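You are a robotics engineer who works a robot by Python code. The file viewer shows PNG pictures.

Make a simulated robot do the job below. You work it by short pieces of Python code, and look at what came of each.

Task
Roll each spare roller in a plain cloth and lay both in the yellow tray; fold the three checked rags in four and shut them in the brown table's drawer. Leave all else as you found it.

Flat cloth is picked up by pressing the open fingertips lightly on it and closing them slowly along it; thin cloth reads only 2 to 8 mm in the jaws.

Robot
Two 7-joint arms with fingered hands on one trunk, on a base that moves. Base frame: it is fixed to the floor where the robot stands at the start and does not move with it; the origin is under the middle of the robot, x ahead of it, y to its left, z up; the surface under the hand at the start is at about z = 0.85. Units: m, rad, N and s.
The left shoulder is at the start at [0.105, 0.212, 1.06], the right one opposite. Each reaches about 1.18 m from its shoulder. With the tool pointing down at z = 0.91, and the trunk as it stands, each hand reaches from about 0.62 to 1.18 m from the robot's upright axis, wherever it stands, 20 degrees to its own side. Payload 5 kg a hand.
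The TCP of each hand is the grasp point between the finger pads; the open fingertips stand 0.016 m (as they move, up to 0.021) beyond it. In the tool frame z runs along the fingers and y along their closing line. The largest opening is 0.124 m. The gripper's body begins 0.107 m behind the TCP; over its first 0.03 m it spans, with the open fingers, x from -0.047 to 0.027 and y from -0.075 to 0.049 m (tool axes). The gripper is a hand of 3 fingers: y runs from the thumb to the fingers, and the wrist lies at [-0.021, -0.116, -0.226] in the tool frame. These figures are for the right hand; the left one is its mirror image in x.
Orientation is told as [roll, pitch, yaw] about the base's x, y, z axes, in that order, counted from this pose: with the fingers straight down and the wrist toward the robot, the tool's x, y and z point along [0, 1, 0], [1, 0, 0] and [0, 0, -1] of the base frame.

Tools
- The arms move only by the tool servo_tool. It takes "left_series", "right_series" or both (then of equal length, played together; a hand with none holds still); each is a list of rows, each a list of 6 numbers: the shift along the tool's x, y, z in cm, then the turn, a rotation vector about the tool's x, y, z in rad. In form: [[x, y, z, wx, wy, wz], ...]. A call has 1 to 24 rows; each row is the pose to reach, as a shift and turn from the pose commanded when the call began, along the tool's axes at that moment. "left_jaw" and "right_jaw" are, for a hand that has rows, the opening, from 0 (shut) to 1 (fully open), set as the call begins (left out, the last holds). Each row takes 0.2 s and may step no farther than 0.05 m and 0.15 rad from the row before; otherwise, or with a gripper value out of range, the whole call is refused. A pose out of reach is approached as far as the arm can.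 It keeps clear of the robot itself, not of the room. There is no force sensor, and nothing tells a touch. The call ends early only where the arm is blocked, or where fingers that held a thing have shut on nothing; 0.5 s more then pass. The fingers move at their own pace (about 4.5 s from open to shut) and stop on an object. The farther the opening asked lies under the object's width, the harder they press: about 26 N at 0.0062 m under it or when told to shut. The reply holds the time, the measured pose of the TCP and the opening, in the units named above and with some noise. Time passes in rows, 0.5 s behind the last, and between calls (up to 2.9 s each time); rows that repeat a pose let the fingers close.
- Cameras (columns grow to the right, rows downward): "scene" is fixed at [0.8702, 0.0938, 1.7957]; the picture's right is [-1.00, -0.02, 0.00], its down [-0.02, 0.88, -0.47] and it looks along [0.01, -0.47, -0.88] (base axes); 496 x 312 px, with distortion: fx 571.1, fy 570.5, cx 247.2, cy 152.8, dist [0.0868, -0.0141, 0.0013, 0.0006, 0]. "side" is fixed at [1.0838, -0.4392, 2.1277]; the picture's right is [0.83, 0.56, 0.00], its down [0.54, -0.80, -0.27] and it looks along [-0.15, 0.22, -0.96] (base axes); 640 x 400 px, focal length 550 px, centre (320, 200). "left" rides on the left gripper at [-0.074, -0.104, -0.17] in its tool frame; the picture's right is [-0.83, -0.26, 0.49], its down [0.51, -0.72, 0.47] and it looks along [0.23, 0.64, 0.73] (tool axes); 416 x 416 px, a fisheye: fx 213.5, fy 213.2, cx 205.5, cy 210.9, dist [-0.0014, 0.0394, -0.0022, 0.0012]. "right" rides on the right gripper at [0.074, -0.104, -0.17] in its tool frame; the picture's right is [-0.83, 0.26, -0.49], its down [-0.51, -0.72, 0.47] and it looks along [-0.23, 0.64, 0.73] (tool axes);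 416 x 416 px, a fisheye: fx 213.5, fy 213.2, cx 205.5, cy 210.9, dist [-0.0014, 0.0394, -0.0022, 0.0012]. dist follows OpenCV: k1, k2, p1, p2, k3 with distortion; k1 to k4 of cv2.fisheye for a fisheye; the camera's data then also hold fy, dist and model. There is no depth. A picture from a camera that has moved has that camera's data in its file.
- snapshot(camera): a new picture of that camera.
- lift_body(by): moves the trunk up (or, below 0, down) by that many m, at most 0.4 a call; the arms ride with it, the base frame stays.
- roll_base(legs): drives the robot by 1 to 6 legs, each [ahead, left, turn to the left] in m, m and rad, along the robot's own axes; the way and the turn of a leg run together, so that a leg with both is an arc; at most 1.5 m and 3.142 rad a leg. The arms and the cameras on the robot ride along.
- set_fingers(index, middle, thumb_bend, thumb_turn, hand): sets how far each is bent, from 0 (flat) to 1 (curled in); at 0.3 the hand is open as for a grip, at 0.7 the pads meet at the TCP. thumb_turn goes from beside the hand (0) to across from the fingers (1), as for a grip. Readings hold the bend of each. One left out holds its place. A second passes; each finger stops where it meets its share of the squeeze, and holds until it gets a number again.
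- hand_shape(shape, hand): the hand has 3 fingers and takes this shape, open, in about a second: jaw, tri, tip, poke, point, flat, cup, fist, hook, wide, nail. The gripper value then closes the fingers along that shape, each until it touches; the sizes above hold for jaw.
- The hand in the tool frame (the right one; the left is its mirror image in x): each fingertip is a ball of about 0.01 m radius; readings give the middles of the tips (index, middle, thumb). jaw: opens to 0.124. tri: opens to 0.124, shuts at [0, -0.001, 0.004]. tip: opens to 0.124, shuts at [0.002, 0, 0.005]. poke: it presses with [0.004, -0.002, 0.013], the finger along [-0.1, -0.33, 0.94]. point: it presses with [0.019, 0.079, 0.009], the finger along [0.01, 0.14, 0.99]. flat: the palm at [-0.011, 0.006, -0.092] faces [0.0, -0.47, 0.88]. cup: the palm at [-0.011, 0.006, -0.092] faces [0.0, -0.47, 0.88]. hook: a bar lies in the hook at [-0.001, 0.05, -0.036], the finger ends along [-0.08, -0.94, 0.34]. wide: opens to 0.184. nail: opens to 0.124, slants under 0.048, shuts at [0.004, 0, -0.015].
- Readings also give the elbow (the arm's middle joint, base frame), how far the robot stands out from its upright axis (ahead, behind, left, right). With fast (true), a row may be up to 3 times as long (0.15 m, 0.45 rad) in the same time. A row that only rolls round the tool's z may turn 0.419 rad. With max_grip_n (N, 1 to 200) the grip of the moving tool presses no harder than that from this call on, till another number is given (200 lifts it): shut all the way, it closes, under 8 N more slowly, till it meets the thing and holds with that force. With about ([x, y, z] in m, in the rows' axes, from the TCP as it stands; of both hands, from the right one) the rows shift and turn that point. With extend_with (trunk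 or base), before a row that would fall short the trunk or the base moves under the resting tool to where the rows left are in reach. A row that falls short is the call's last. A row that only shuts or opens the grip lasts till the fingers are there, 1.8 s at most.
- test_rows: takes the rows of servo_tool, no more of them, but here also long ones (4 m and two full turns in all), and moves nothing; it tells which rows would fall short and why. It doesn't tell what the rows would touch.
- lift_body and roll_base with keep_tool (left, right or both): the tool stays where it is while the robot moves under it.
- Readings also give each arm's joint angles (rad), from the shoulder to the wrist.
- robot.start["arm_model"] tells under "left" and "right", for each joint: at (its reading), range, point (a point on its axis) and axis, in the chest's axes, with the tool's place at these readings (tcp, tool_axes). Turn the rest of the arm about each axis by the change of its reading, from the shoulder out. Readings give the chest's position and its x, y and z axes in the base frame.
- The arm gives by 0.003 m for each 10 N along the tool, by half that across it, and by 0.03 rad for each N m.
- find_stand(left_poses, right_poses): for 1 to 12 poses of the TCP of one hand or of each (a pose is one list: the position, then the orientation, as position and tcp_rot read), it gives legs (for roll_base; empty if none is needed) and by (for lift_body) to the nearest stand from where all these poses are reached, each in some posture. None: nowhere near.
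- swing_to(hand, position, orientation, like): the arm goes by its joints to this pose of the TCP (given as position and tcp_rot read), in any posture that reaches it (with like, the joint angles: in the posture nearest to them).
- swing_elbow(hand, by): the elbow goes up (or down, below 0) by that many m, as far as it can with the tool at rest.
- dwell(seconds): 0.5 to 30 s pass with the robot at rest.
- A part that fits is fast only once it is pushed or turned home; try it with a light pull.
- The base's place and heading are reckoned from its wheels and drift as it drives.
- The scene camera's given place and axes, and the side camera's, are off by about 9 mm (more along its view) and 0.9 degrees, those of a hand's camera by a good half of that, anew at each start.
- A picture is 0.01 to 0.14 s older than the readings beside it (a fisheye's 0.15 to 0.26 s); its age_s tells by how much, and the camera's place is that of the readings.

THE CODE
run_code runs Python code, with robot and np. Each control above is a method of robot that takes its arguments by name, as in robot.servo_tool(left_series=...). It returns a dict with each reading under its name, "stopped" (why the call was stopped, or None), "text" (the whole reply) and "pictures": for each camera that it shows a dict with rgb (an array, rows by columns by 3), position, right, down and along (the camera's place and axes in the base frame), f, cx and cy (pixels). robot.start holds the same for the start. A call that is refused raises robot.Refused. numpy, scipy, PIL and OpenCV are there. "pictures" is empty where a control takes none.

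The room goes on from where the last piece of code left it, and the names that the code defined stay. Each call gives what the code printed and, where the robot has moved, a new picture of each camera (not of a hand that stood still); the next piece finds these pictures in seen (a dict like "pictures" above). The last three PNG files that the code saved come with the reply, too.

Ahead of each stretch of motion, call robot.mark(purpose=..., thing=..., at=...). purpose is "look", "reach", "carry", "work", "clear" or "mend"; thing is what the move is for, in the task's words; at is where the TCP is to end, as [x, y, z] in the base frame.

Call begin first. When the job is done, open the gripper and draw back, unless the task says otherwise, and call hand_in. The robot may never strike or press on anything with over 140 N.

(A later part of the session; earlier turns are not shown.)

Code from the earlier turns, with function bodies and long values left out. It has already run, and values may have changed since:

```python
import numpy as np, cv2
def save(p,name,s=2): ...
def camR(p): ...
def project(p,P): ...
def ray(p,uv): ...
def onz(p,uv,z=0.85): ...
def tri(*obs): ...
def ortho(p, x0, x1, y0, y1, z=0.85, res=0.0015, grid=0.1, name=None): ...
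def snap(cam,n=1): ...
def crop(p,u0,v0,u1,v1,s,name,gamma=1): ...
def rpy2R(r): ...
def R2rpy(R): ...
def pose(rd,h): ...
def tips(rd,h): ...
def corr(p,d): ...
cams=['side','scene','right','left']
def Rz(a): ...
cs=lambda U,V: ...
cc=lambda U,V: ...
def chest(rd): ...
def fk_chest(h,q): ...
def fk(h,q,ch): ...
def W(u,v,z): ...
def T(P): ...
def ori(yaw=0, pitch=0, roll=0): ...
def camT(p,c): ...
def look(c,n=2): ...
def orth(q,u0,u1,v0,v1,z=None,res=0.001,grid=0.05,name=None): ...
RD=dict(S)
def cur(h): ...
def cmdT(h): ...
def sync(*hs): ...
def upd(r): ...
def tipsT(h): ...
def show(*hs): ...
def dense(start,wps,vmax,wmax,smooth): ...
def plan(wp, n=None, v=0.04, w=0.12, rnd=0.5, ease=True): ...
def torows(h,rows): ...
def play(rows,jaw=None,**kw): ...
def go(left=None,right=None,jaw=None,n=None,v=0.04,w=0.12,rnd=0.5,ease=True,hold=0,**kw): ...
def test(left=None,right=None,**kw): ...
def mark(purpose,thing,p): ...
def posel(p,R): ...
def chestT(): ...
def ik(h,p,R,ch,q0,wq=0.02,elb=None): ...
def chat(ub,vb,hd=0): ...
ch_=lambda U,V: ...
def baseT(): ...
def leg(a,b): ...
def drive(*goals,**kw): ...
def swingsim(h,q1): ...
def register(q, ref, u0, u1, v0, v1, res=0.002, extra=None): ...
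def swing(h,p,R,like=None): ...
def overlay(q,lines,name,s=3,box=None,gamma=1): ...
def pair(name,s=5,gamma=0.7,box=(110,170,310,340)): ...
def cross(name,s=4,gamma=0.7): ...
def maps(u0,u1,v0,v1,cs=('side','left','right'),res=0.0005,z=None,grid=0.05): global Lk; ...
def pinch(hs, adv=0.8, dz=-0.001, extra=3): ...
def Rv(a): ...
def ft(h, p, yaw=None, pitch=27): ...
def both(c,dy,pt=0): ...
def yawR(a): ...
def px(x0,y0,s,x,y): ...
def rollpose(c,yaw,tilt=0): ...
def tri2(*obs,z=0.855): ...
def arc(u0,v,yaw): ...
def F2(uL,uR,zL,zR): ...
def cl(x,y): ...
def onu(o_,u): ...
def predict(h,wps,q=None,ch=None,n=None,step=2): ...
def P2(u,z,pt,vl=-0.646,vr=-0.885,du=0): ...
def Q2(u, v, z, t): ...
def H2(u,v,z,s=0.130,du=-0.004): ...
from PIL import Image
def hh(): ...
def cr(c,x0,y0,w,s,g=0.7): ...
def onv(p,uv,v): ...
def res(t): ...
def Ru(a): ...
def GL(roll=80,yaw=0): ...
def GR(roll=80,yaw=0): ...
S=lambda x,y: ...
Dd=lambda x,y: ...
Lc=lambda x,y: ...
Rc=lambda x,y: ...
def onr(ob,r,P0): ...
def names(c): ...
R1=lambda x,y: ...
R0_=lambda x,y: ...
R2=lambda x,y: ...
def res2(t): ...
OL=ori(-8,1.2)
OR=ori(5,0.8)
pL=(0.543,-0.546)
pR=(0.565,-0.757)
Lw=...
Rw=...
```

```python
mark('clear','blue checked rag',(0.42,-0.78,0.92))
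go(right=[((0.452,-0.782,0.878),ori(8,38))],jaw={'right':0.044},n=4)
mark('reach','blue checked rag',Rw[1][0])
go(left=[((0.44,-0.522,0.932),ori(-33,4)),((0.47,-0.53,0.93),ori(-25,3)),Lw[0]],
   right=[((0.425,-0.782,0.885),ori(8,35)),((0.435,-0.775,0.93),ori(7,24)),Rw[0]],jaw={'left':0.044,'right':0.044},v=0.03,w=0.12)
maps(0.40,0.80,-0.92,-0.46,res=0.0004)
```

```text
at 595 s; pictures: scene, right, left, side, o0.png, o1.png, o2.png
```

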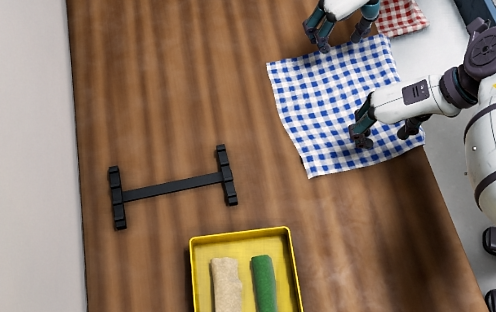

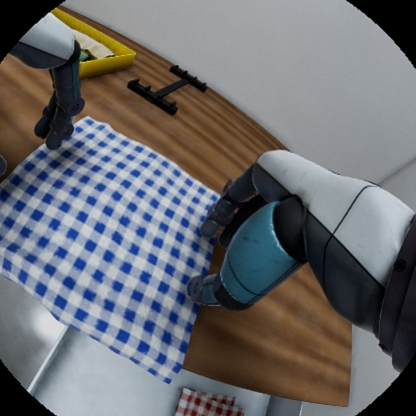

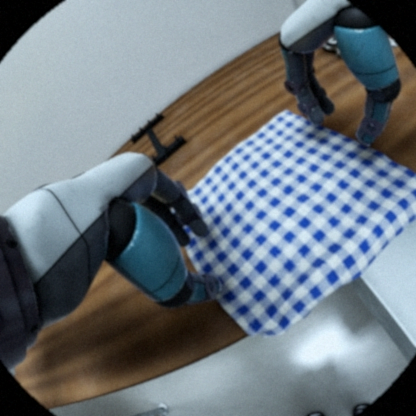

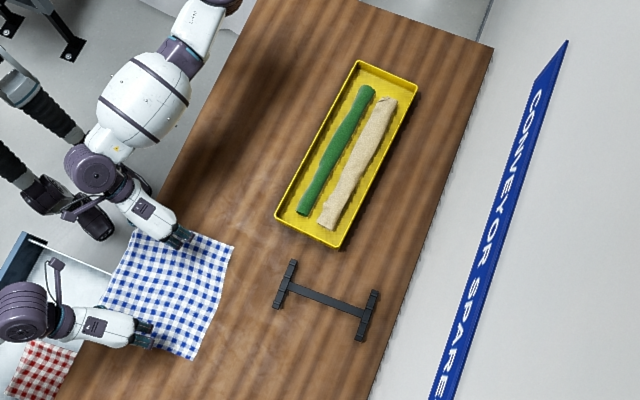

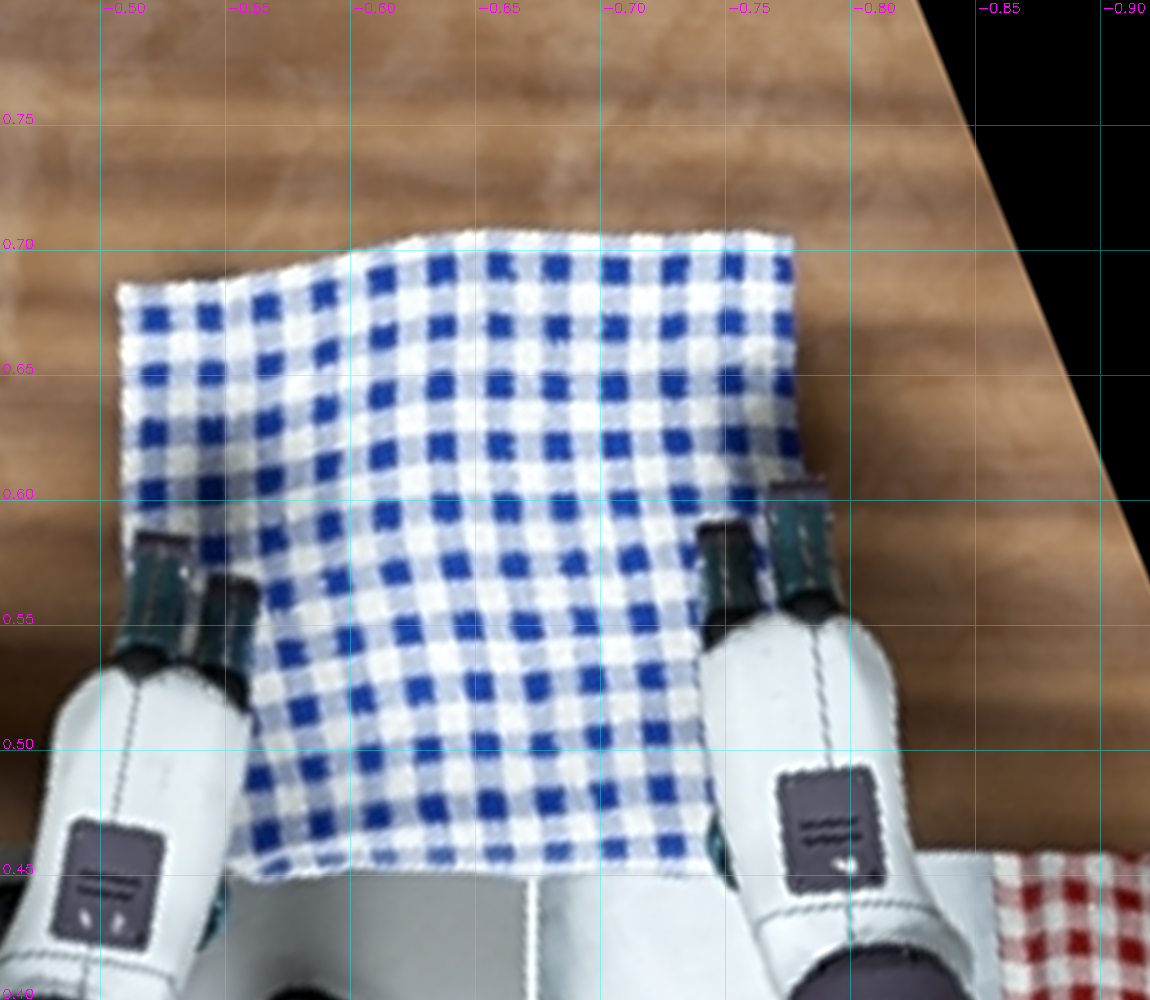

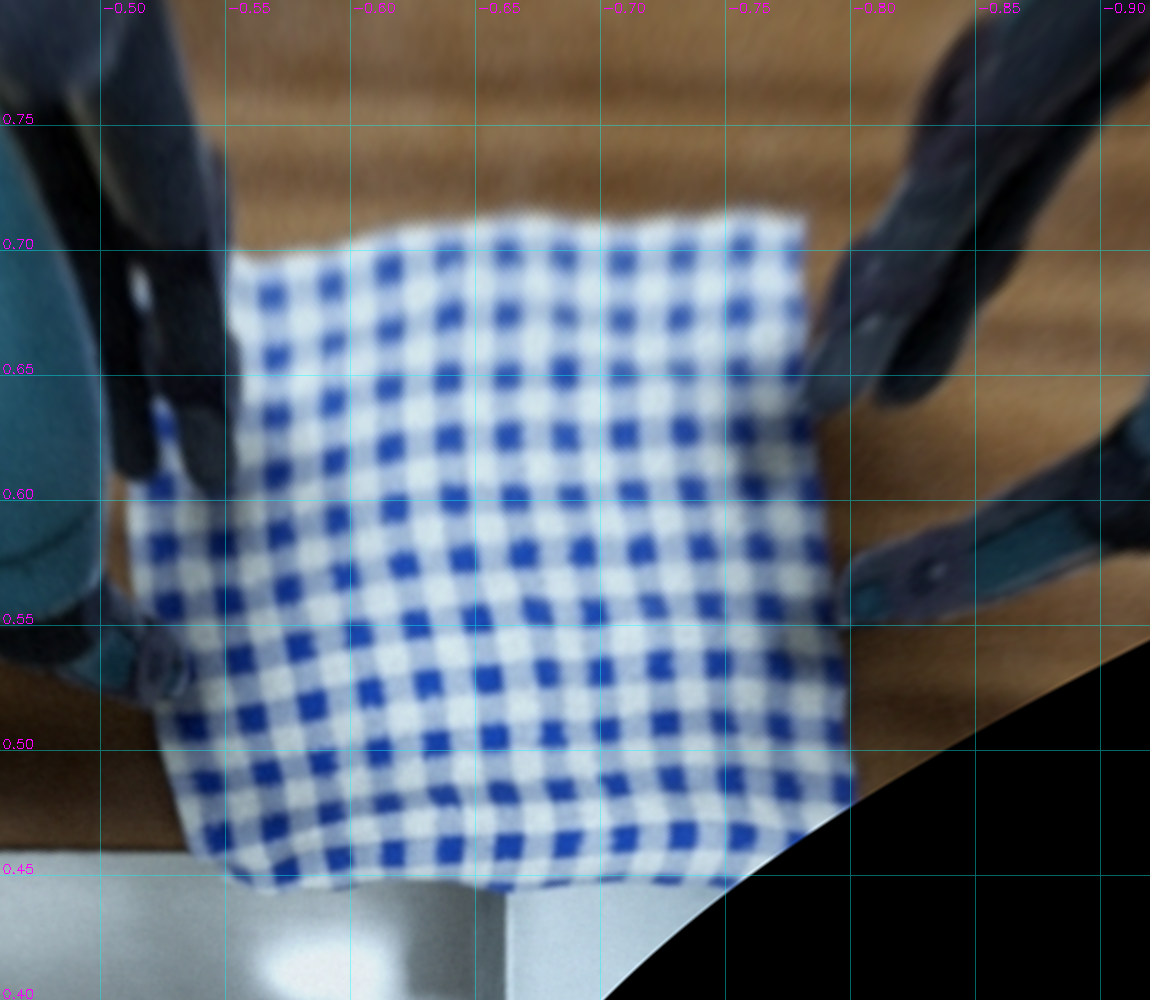

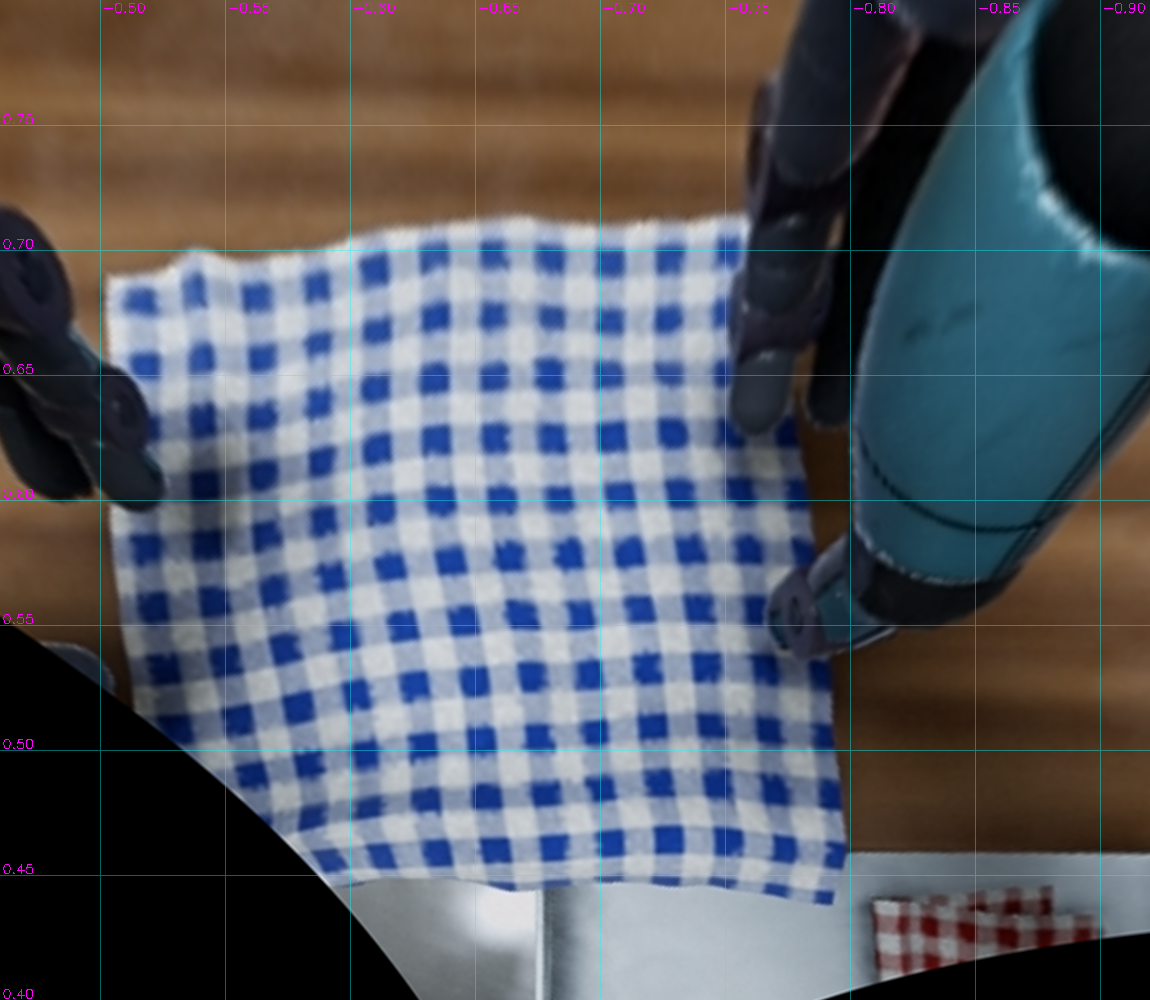

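```python
go(left=[Lw[1]],right=[Rw[1]],v=0.015,hold=1)
show('left','right')
mark('work','blue checked rag',Rw[1][0])
go(left=[Lw[1]],right=[Rw[1]],jaw={'left':0.0,'right':0.0},n=8,max_grip_n=11)
go(left=[((0.548,-0.548,0.92),OL)],right=[((0.562,-0.759,0.919),OR)],v=0.02)
show('left','right')
def gap(h):
    t=np.array(RD[h+'_fingertips']); return round(float(np.linalg.norm(t[0]-t[2])),4),round(float(np.linalg.norm(t[1]-t[2])),4)
print(gap('left'),gap('right'))
```

```text
left T [ 0.5423 -0.5464  0.8699] rpy [-0.2 -1.  -7.9] err mm [-0.7 -0.4  3.4] rot [-0.002  0.004  0.002] w 0.0441 bend [0.55, 0.56, 0.55, 1.0] 
   q [1.573, 0.742, -1.723, 2.161, 0.485, -1.508, 1.766] elbow [ 0.505 -0.081  1.181] tips [[-0.0098, 0.0322, 0.0053], [0.0163, 0.0322, 0.0048], [0.0015, -0.0327, 0.0027]]
right T [ 0.5638 -0.7569  0.8687] rpy [-0.  -0.7  5. ] err mm [-1.2  0.1  3.4] rot [-0.     0.002  0.   ] w 0.0437 bend [0.56, 0.56, 0.56, 1.0] 
   q [1.367, 0.838, -1.367, 1.923, 0.717, -0.986, 0.775] elbow [ 0.094 -1.051  1.138] tips [[0.0075, 0.0303, 0.0053], [-0.0163, 0.0323, 0.005], [-0.0001, -0.0332, 0.0042]]
left T [ 0.5484 -0.5478  0.9206] rpy [-0.2 -1.3 -7.9] err mm [0.4 0.2 0.6] rot [-0.003 -0.001  0.002] w 0.0 bend [0.69, 0.71, 0.7, 1.0] 
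   q [1.639, 0.754, -1.679, 2.204, 0.567, -1.552, 1.738] elbow [ 0.51  -0.078  1.206] tips [[-0.0089, 0.0043, 0.005], [0.0145, 0.0048, 0.0051], [0.001, -0.0154, 0.0048]]
right T [ 0.5609 -0.759   0.9206] rpy [-0.1 -0.9  5. ] err mm [-1.1 -0.   1.6] rot [-0.002 -0.001  0.   ] w 0.0 bend [0.7, 0.72, 0.7, 1.0] 
   q [1.433, 0.866, -1.347, 1.981, 0.787, -1.045, 0.77] elbow [ 0.094 -1.061  1.163] tips [[0.0082, 0.0036, 0.0046], [-0.0164, 0.0002, 0.004], [-0.0011, -0.0087, 0.0038]]
(0.022, 0.0243) (0.0154, 0.0177)
at 602 s; pictures: scene, right, left, side
```

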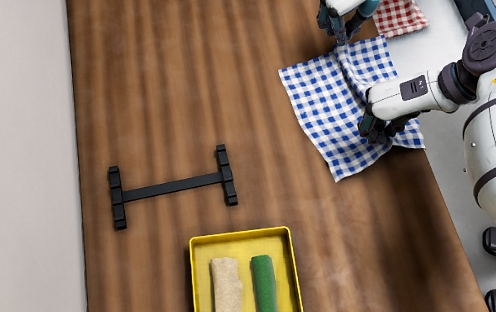

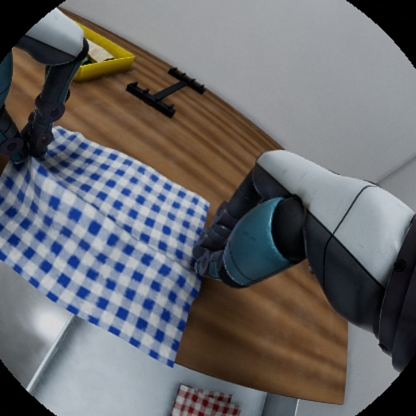

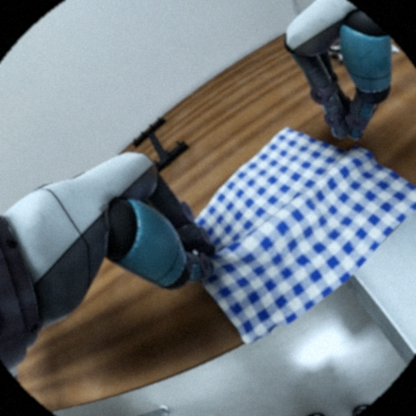

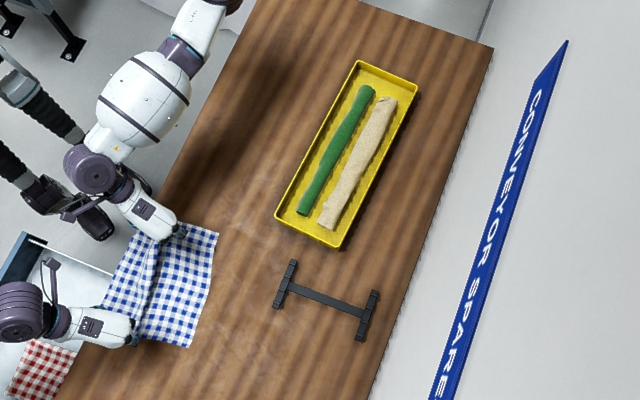

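```python
maps(0.42,0.74,-0.86,-0.48,res=0.0003,cs=('side','right','scene'),grid=0.02)
```

```text
at 605 s; pictures: o0.png, o1.png, o2.png
```

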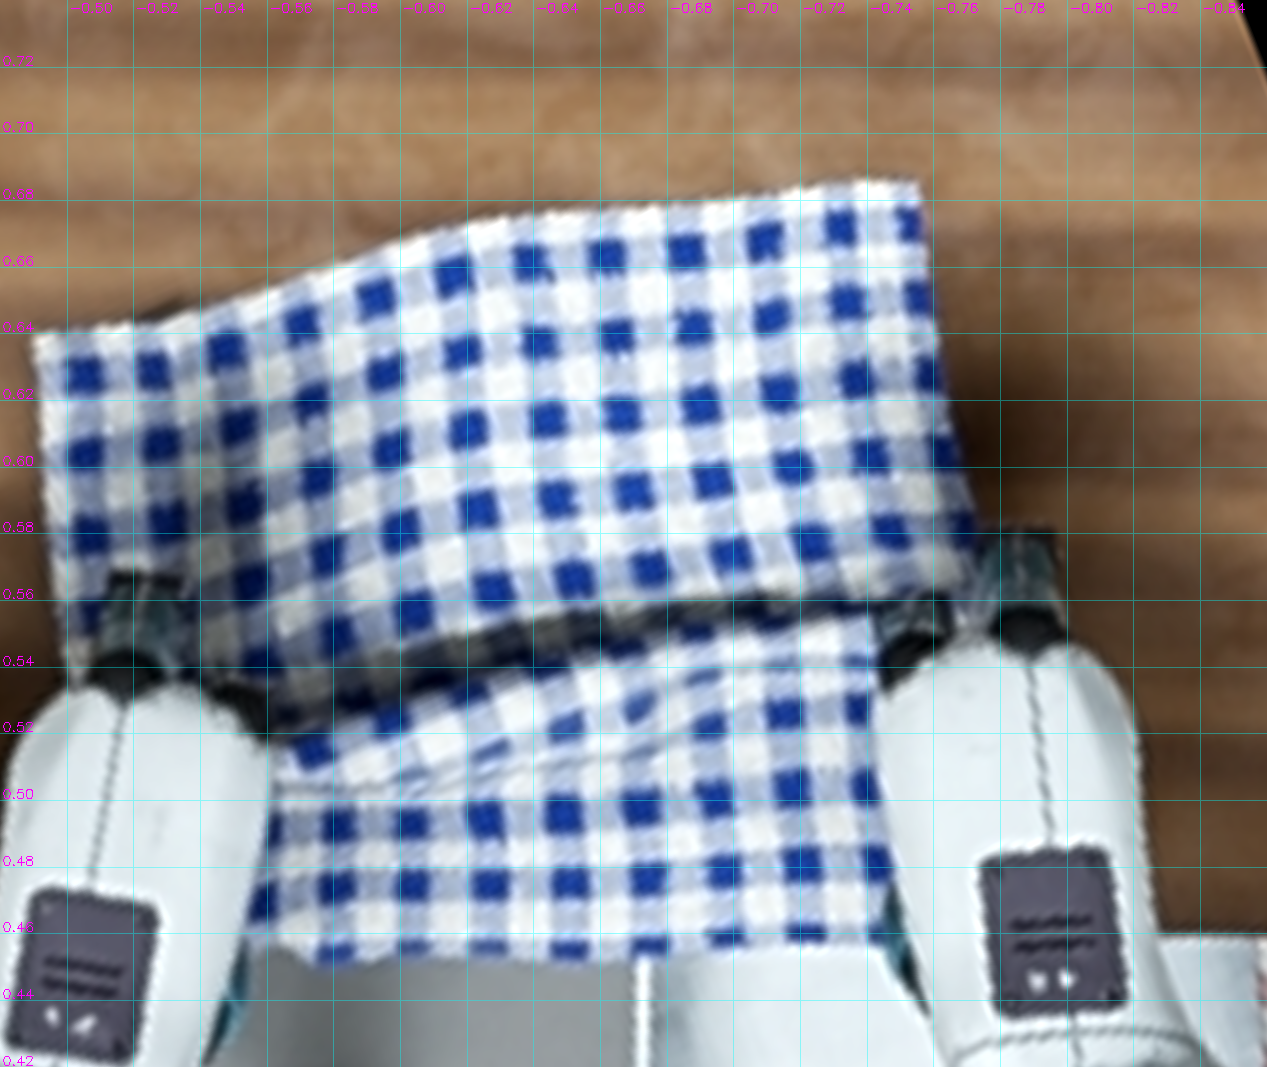

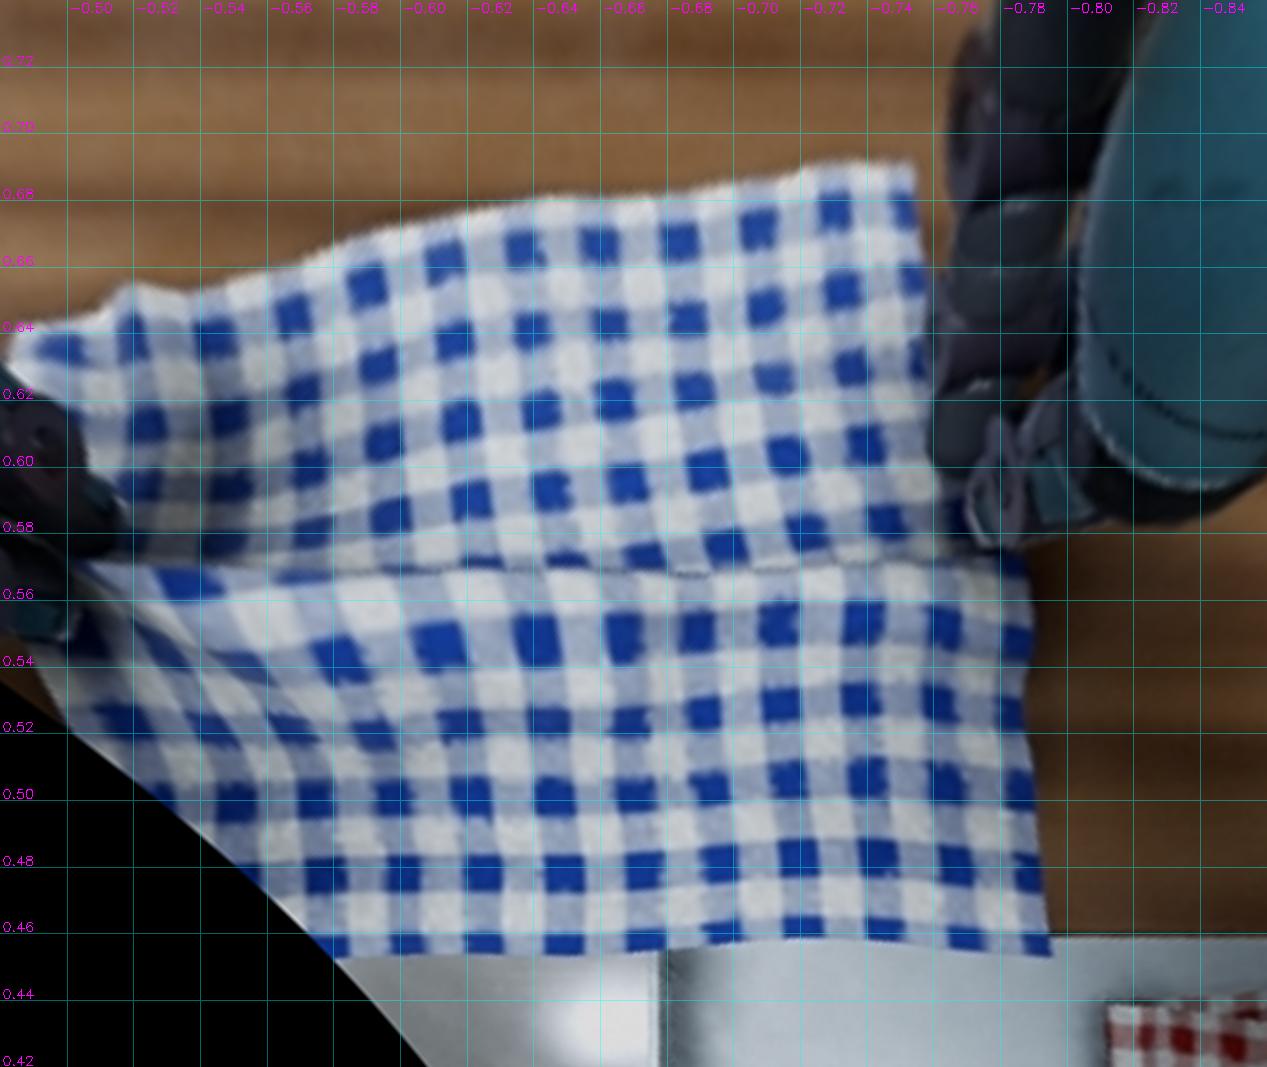

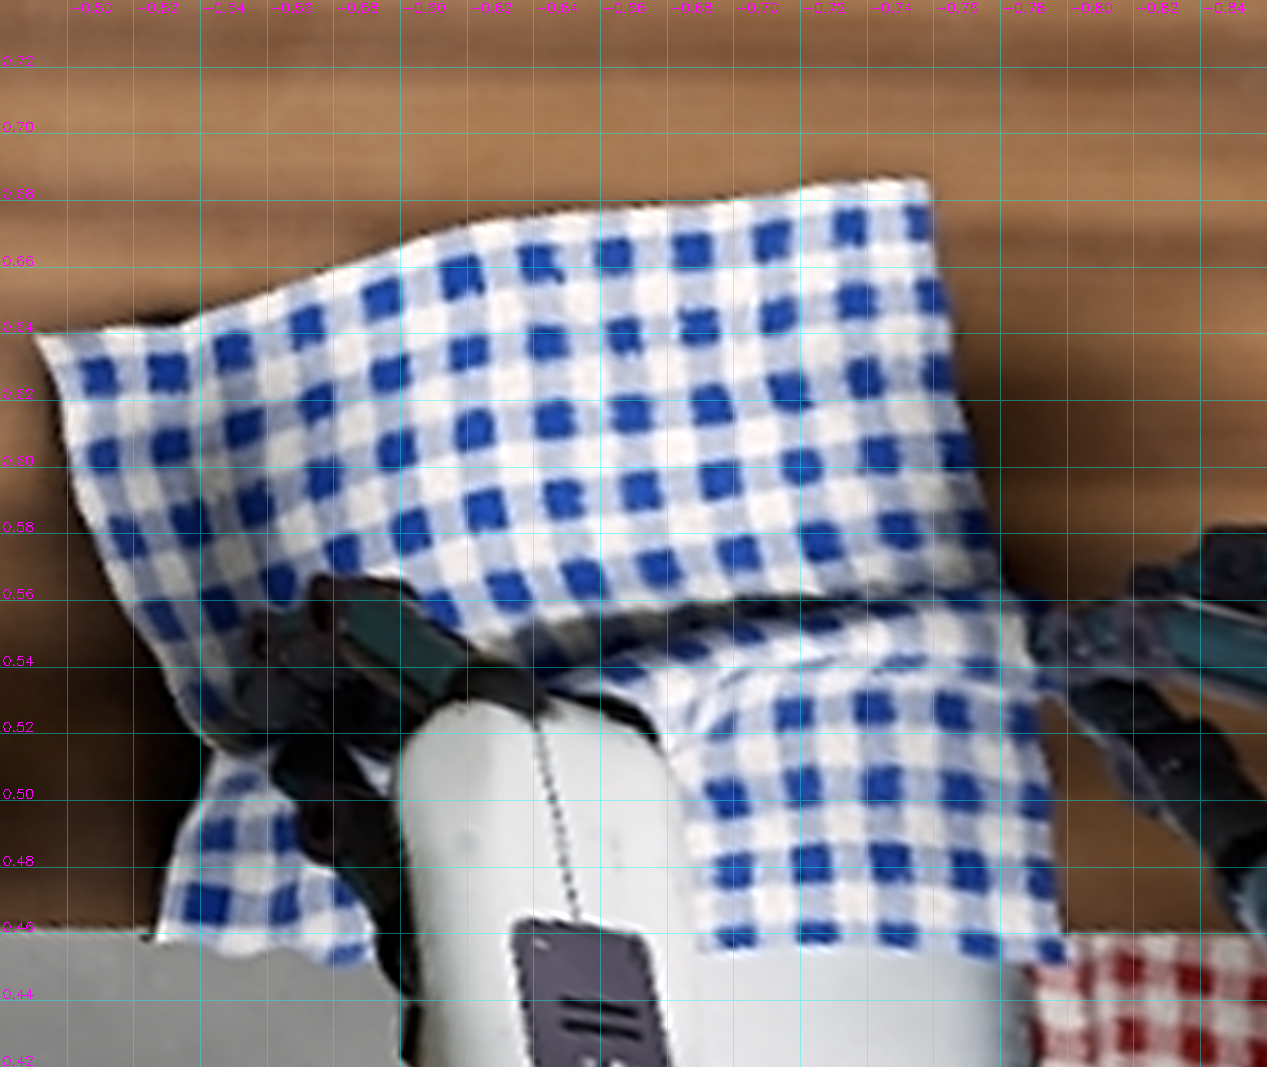

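```python
OR=ori(10,1.8)
p=(0.5645,-0.747,0.8650)
mark('mend','blue checked rag',p)
go(right=[((0.5645,-0.747,0.90),OR)],jaw={'right':0.032},n=5)
go(right=[(p,OR)],v=0.015,hold=1)
show('right')
go(right=[(p,OR)],jaw={'right':0.0},n=7,max_grip_n=11)
print(gap('right'))
go(right=[((0.560,-0.752,0.912),OR)],v=0.02)
show('right'); print(gap('left'),gap('right'))
```

```text
right T [ 0.5634 -0.7476  0.8691] rpy [ 0.  -2.   9.8] err mm [-1.1 -0.6  4.1] rot [ 0.001 -0.004 -0.003] w 0.031 bend [0.6, 0.59, 0.6, 1.0] 
   q [1.381, 0.845, -1.388, 1.925, 0.745, -0.923, 0.703] elbow [ 0.094 -1.053  1.142] tips [[0.009, 0.0251, 0.0054], [-0.0164, 0.0262, 0.0055], [0.0003, -0.0258, 0.0034]]
(0.0221, 0.0204)
right T [ 0.5594 -0.7526  0.9138] rpy [ 0.  -2.1  9.8] err mm [-0.6 -0.6  1.8] rot [ 0.001 -0.006 -0.003] w 0.0 bend [0.69, 0.71, 0.7, 1.0] 
   q [1.422, 0.874, -1.353, 1.979, 0.808, -0.977, 0.688] elbow [ 0.089 -1.062  1.161] tips [[0.0091, 0.0072, 0.0054], [-0.0148, 0.0015, 0.0053], [-0.0004, -0.0123, 0.0054]]
(0.022, 0.0243) (0.0217, 0.0199)
at 612 s; pictures: scene, right, side
```

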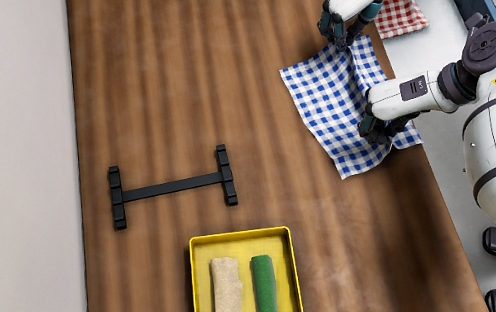

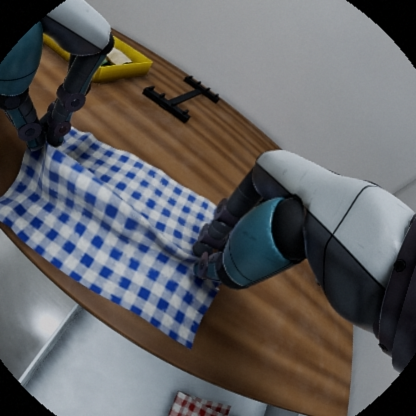

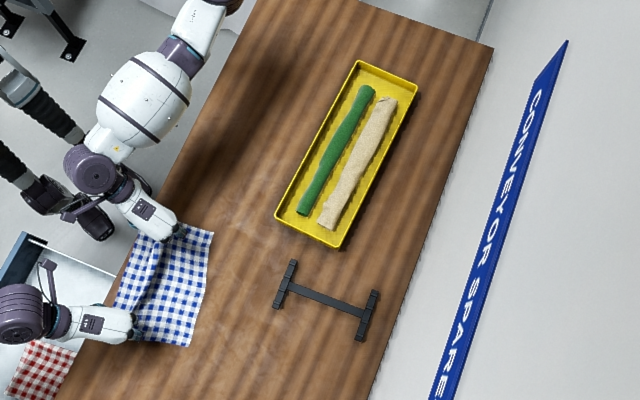

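```python
Lw=[((0.548,-0.556,0.97),OL),((0.540,-0.575,1.003),OL)]
Rw=[((0.554,-0.763,0.962),OR),((0.540,-0.784,0.995),OR)]
mark('work','blue checked rag',Rw[-1][0])
go(left=Lw,right=Rw,v=0.018,hold=1)
show('left','right'); print(gap('left'),gap('right'))
Lk={c:look(c,3) for c in cams}; hh()
```

```text
left T [ 0.5402 -0.5745  1.0037] rpy [-0.2 -1.3 -7.9] err mm [0.2 0.5 0.7] rot [-0.003 -0.002  0.002] w 0.0 bend [0.69, 0.71, 0.7, 1.0] 
   q [1.744, 0.7, -1.595, 2.236, 0.724, -1.66, 1.728] elbow [ 0.528 -0.106  1.244] tips [[-0.0089, 0.0043, 0.005], [0.0142, 0.0044, 0.0055], [0.001, -0.0154, 0.0048]]
right T [ 0.539  -0.7836  0.9966] rpy [-0.  -2.1  9.9] err mm [-1.   0.4  1.6] rot [ 0.001 -0.005 -0.001] w 0.0 bend [0.69, 0.71, 0.7, 1.0] 
   q [1.52, 0.97, -1.304, 2.058, 0.967, -1.04, 0.627] elbow [ 0.061 -1.085  1.205] tips [[0.0091, 0.0072, 0.0054], [-0.0148, 0.0015, 0.0053], [-0.0004, -0.0123, 0.0054]]
(0.022, 0.0238) (0.0217, 0.0199)
at 614 s; pictures: scene, right, left, side, hh.png
```

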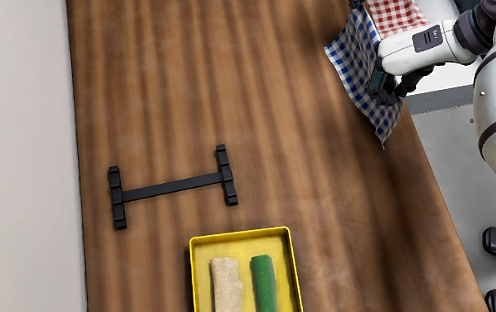

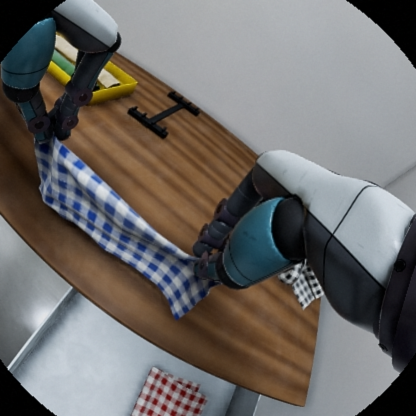

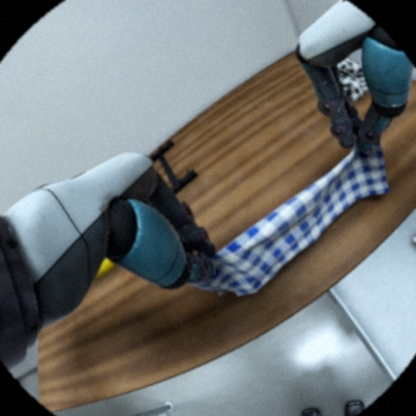

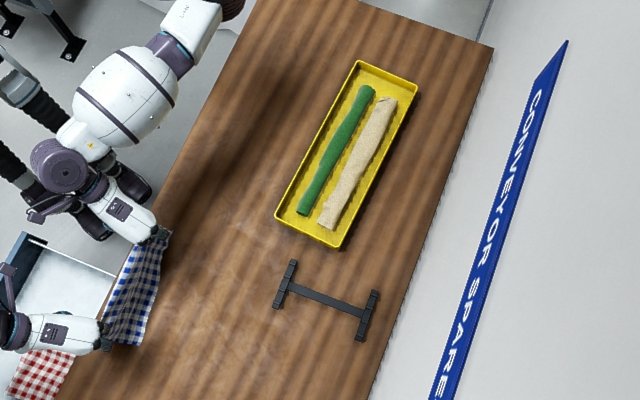

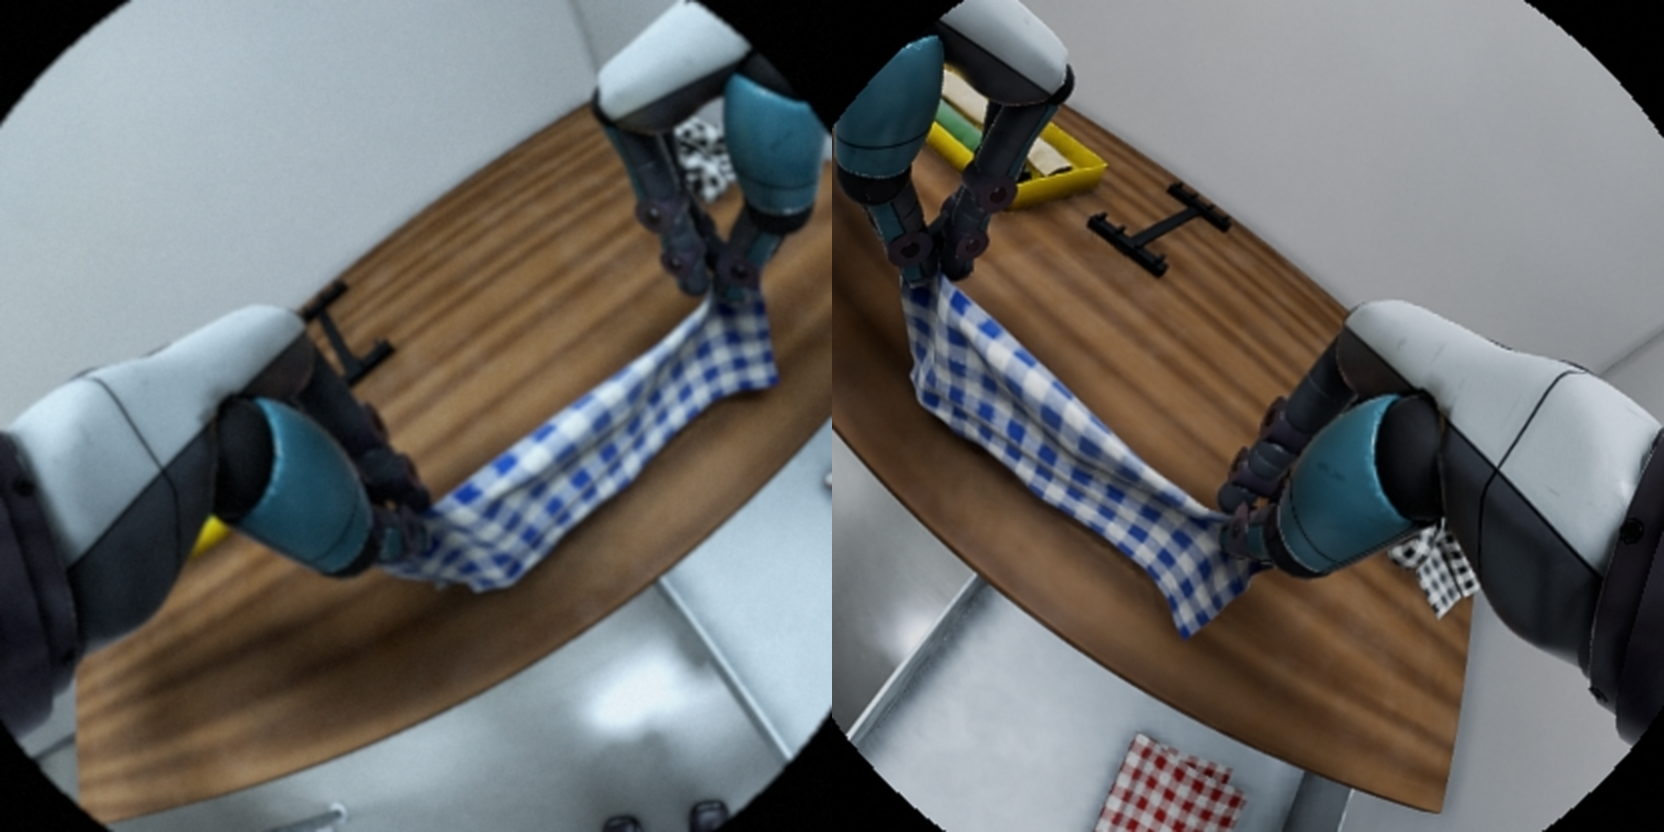

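```python
print(tri((Lk['side'],(139.5,346)),(Lk['scene'],(324.5,47))))
print(tri((Lk['side'],(172,231)),(Lk['scene'],(383.5,149))))
print(tri((Lk['left'],px(0,0,2,776,383)),(Lk['right'],px(0,0,2,1187-832,638))))
o=Image.new('RGB',(1800,900)); o.paste(cr('side',70,222,128,7),(0,0)); o.paste(cr('scene',300,0,150,6),(900,0)); o.save('ff.png')
```

```text
(array([ 0.5807, -0.7921,  0.8532]), [0.0018, 0.0018])
(array([ 0.5406, -0.5293,  0.8717]), [0.0005, 0.0005])
(array([ 0.4974, -0.8167,  0.8969]), [0.0003, 0.0003])
at 614 s; pictures: ff.png
```

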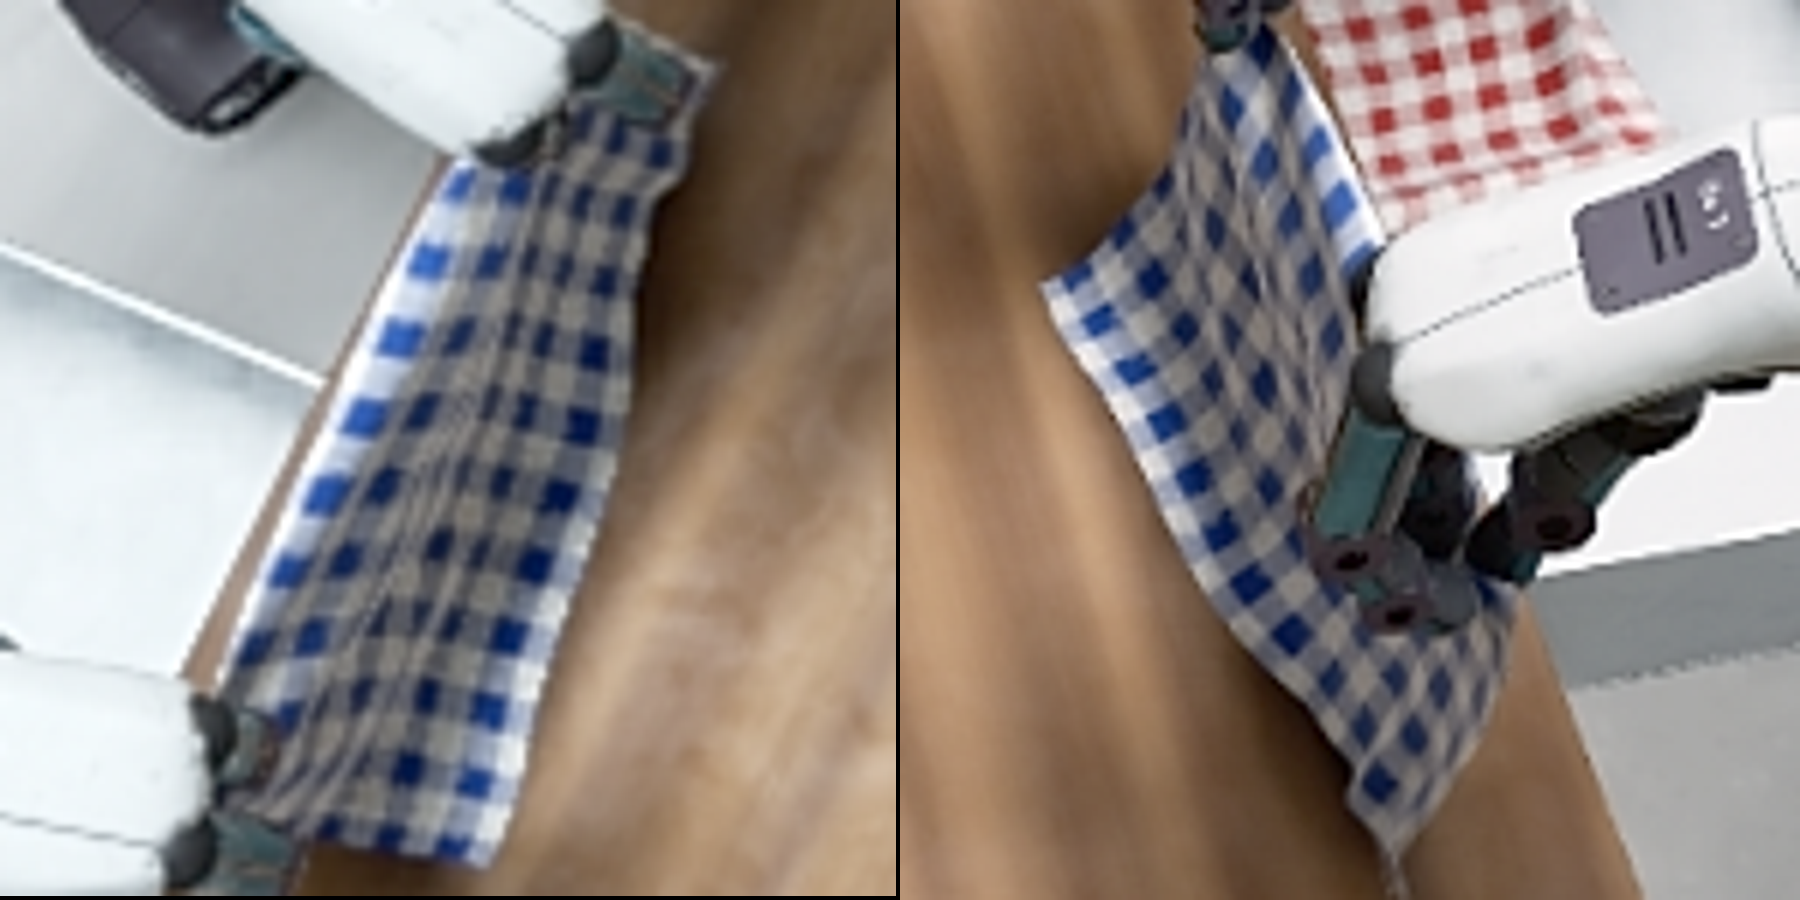

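```python
Lw=[((0.535,-0.575,1.015),OL),((0.570,-0.575,0.990),ori(-8,-6)),((0.672,-0.575,0.896),ori(-8,-18)),((0.692,-0.575,0.881),ori(-8,-21))]
Rw=[((0.535,-0.784,1.020),OR),((0.570,-0.784,0.995),ori(10,-6)),((0.668,-0.784,0.896),ori(10,-18)),((0.687,-0.784,0.880),ori(10,-21))]
mark('work','blue checked rag',Rw[-1][0])
go(left=Lw,right=Rw,v=0.016,hold=1)
show('left','right'); print(gap('left'),gap('right'))
maps(0.50,0.78,-0.88,-0.48,res=0.0003,cs=('side','right','left'),grid=0.02)
```

```text
left T [ 0.6922 -0.575   0.881 ] rpy [-0.1 20.9 -8.3] err mm [ 0.2 -0.  -0. ] rot [-0.002 -0.001 -0.004] w 0.0 bend [0.69, 0.71, 0.7, 1.0] 
   q [1.637, 0.63, -1.555, 1.59, 1.077, -1.326, 1.23] elbow [ 0.526 -0.135  1.203] tips [[-0.0089, 0.0043, 0.005], [0.0142, 0.0044, 0.0055], [0.001, -0.0154, 0.0048]]
right T [ 0.6865 -0.7839  0.8813] rpy [ 0.  20.8 10. ] err mm [-0.5  0.1  1.3] rot [ 0.001 -0.003 -0.   ] w 0.0 bend [0.69, 0.71, 0.7, 1.0] 
   q [1.58, 0.497, -1.403, 1.295, 1.213, -1.225, 0.276] elbow [ 0.249 -0.964  1.176] tips [[0.0091, 0.0072, 0.0054], [-0.0148, 0.0015, 0.0053], [-0.0004, -0.0123, 0.0054]]
(0.022, 0.0238) (0.0217, 0.0199)
at 619 s; pictures: scene, right, left, side, o0.png, o1.png, o2.png
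```

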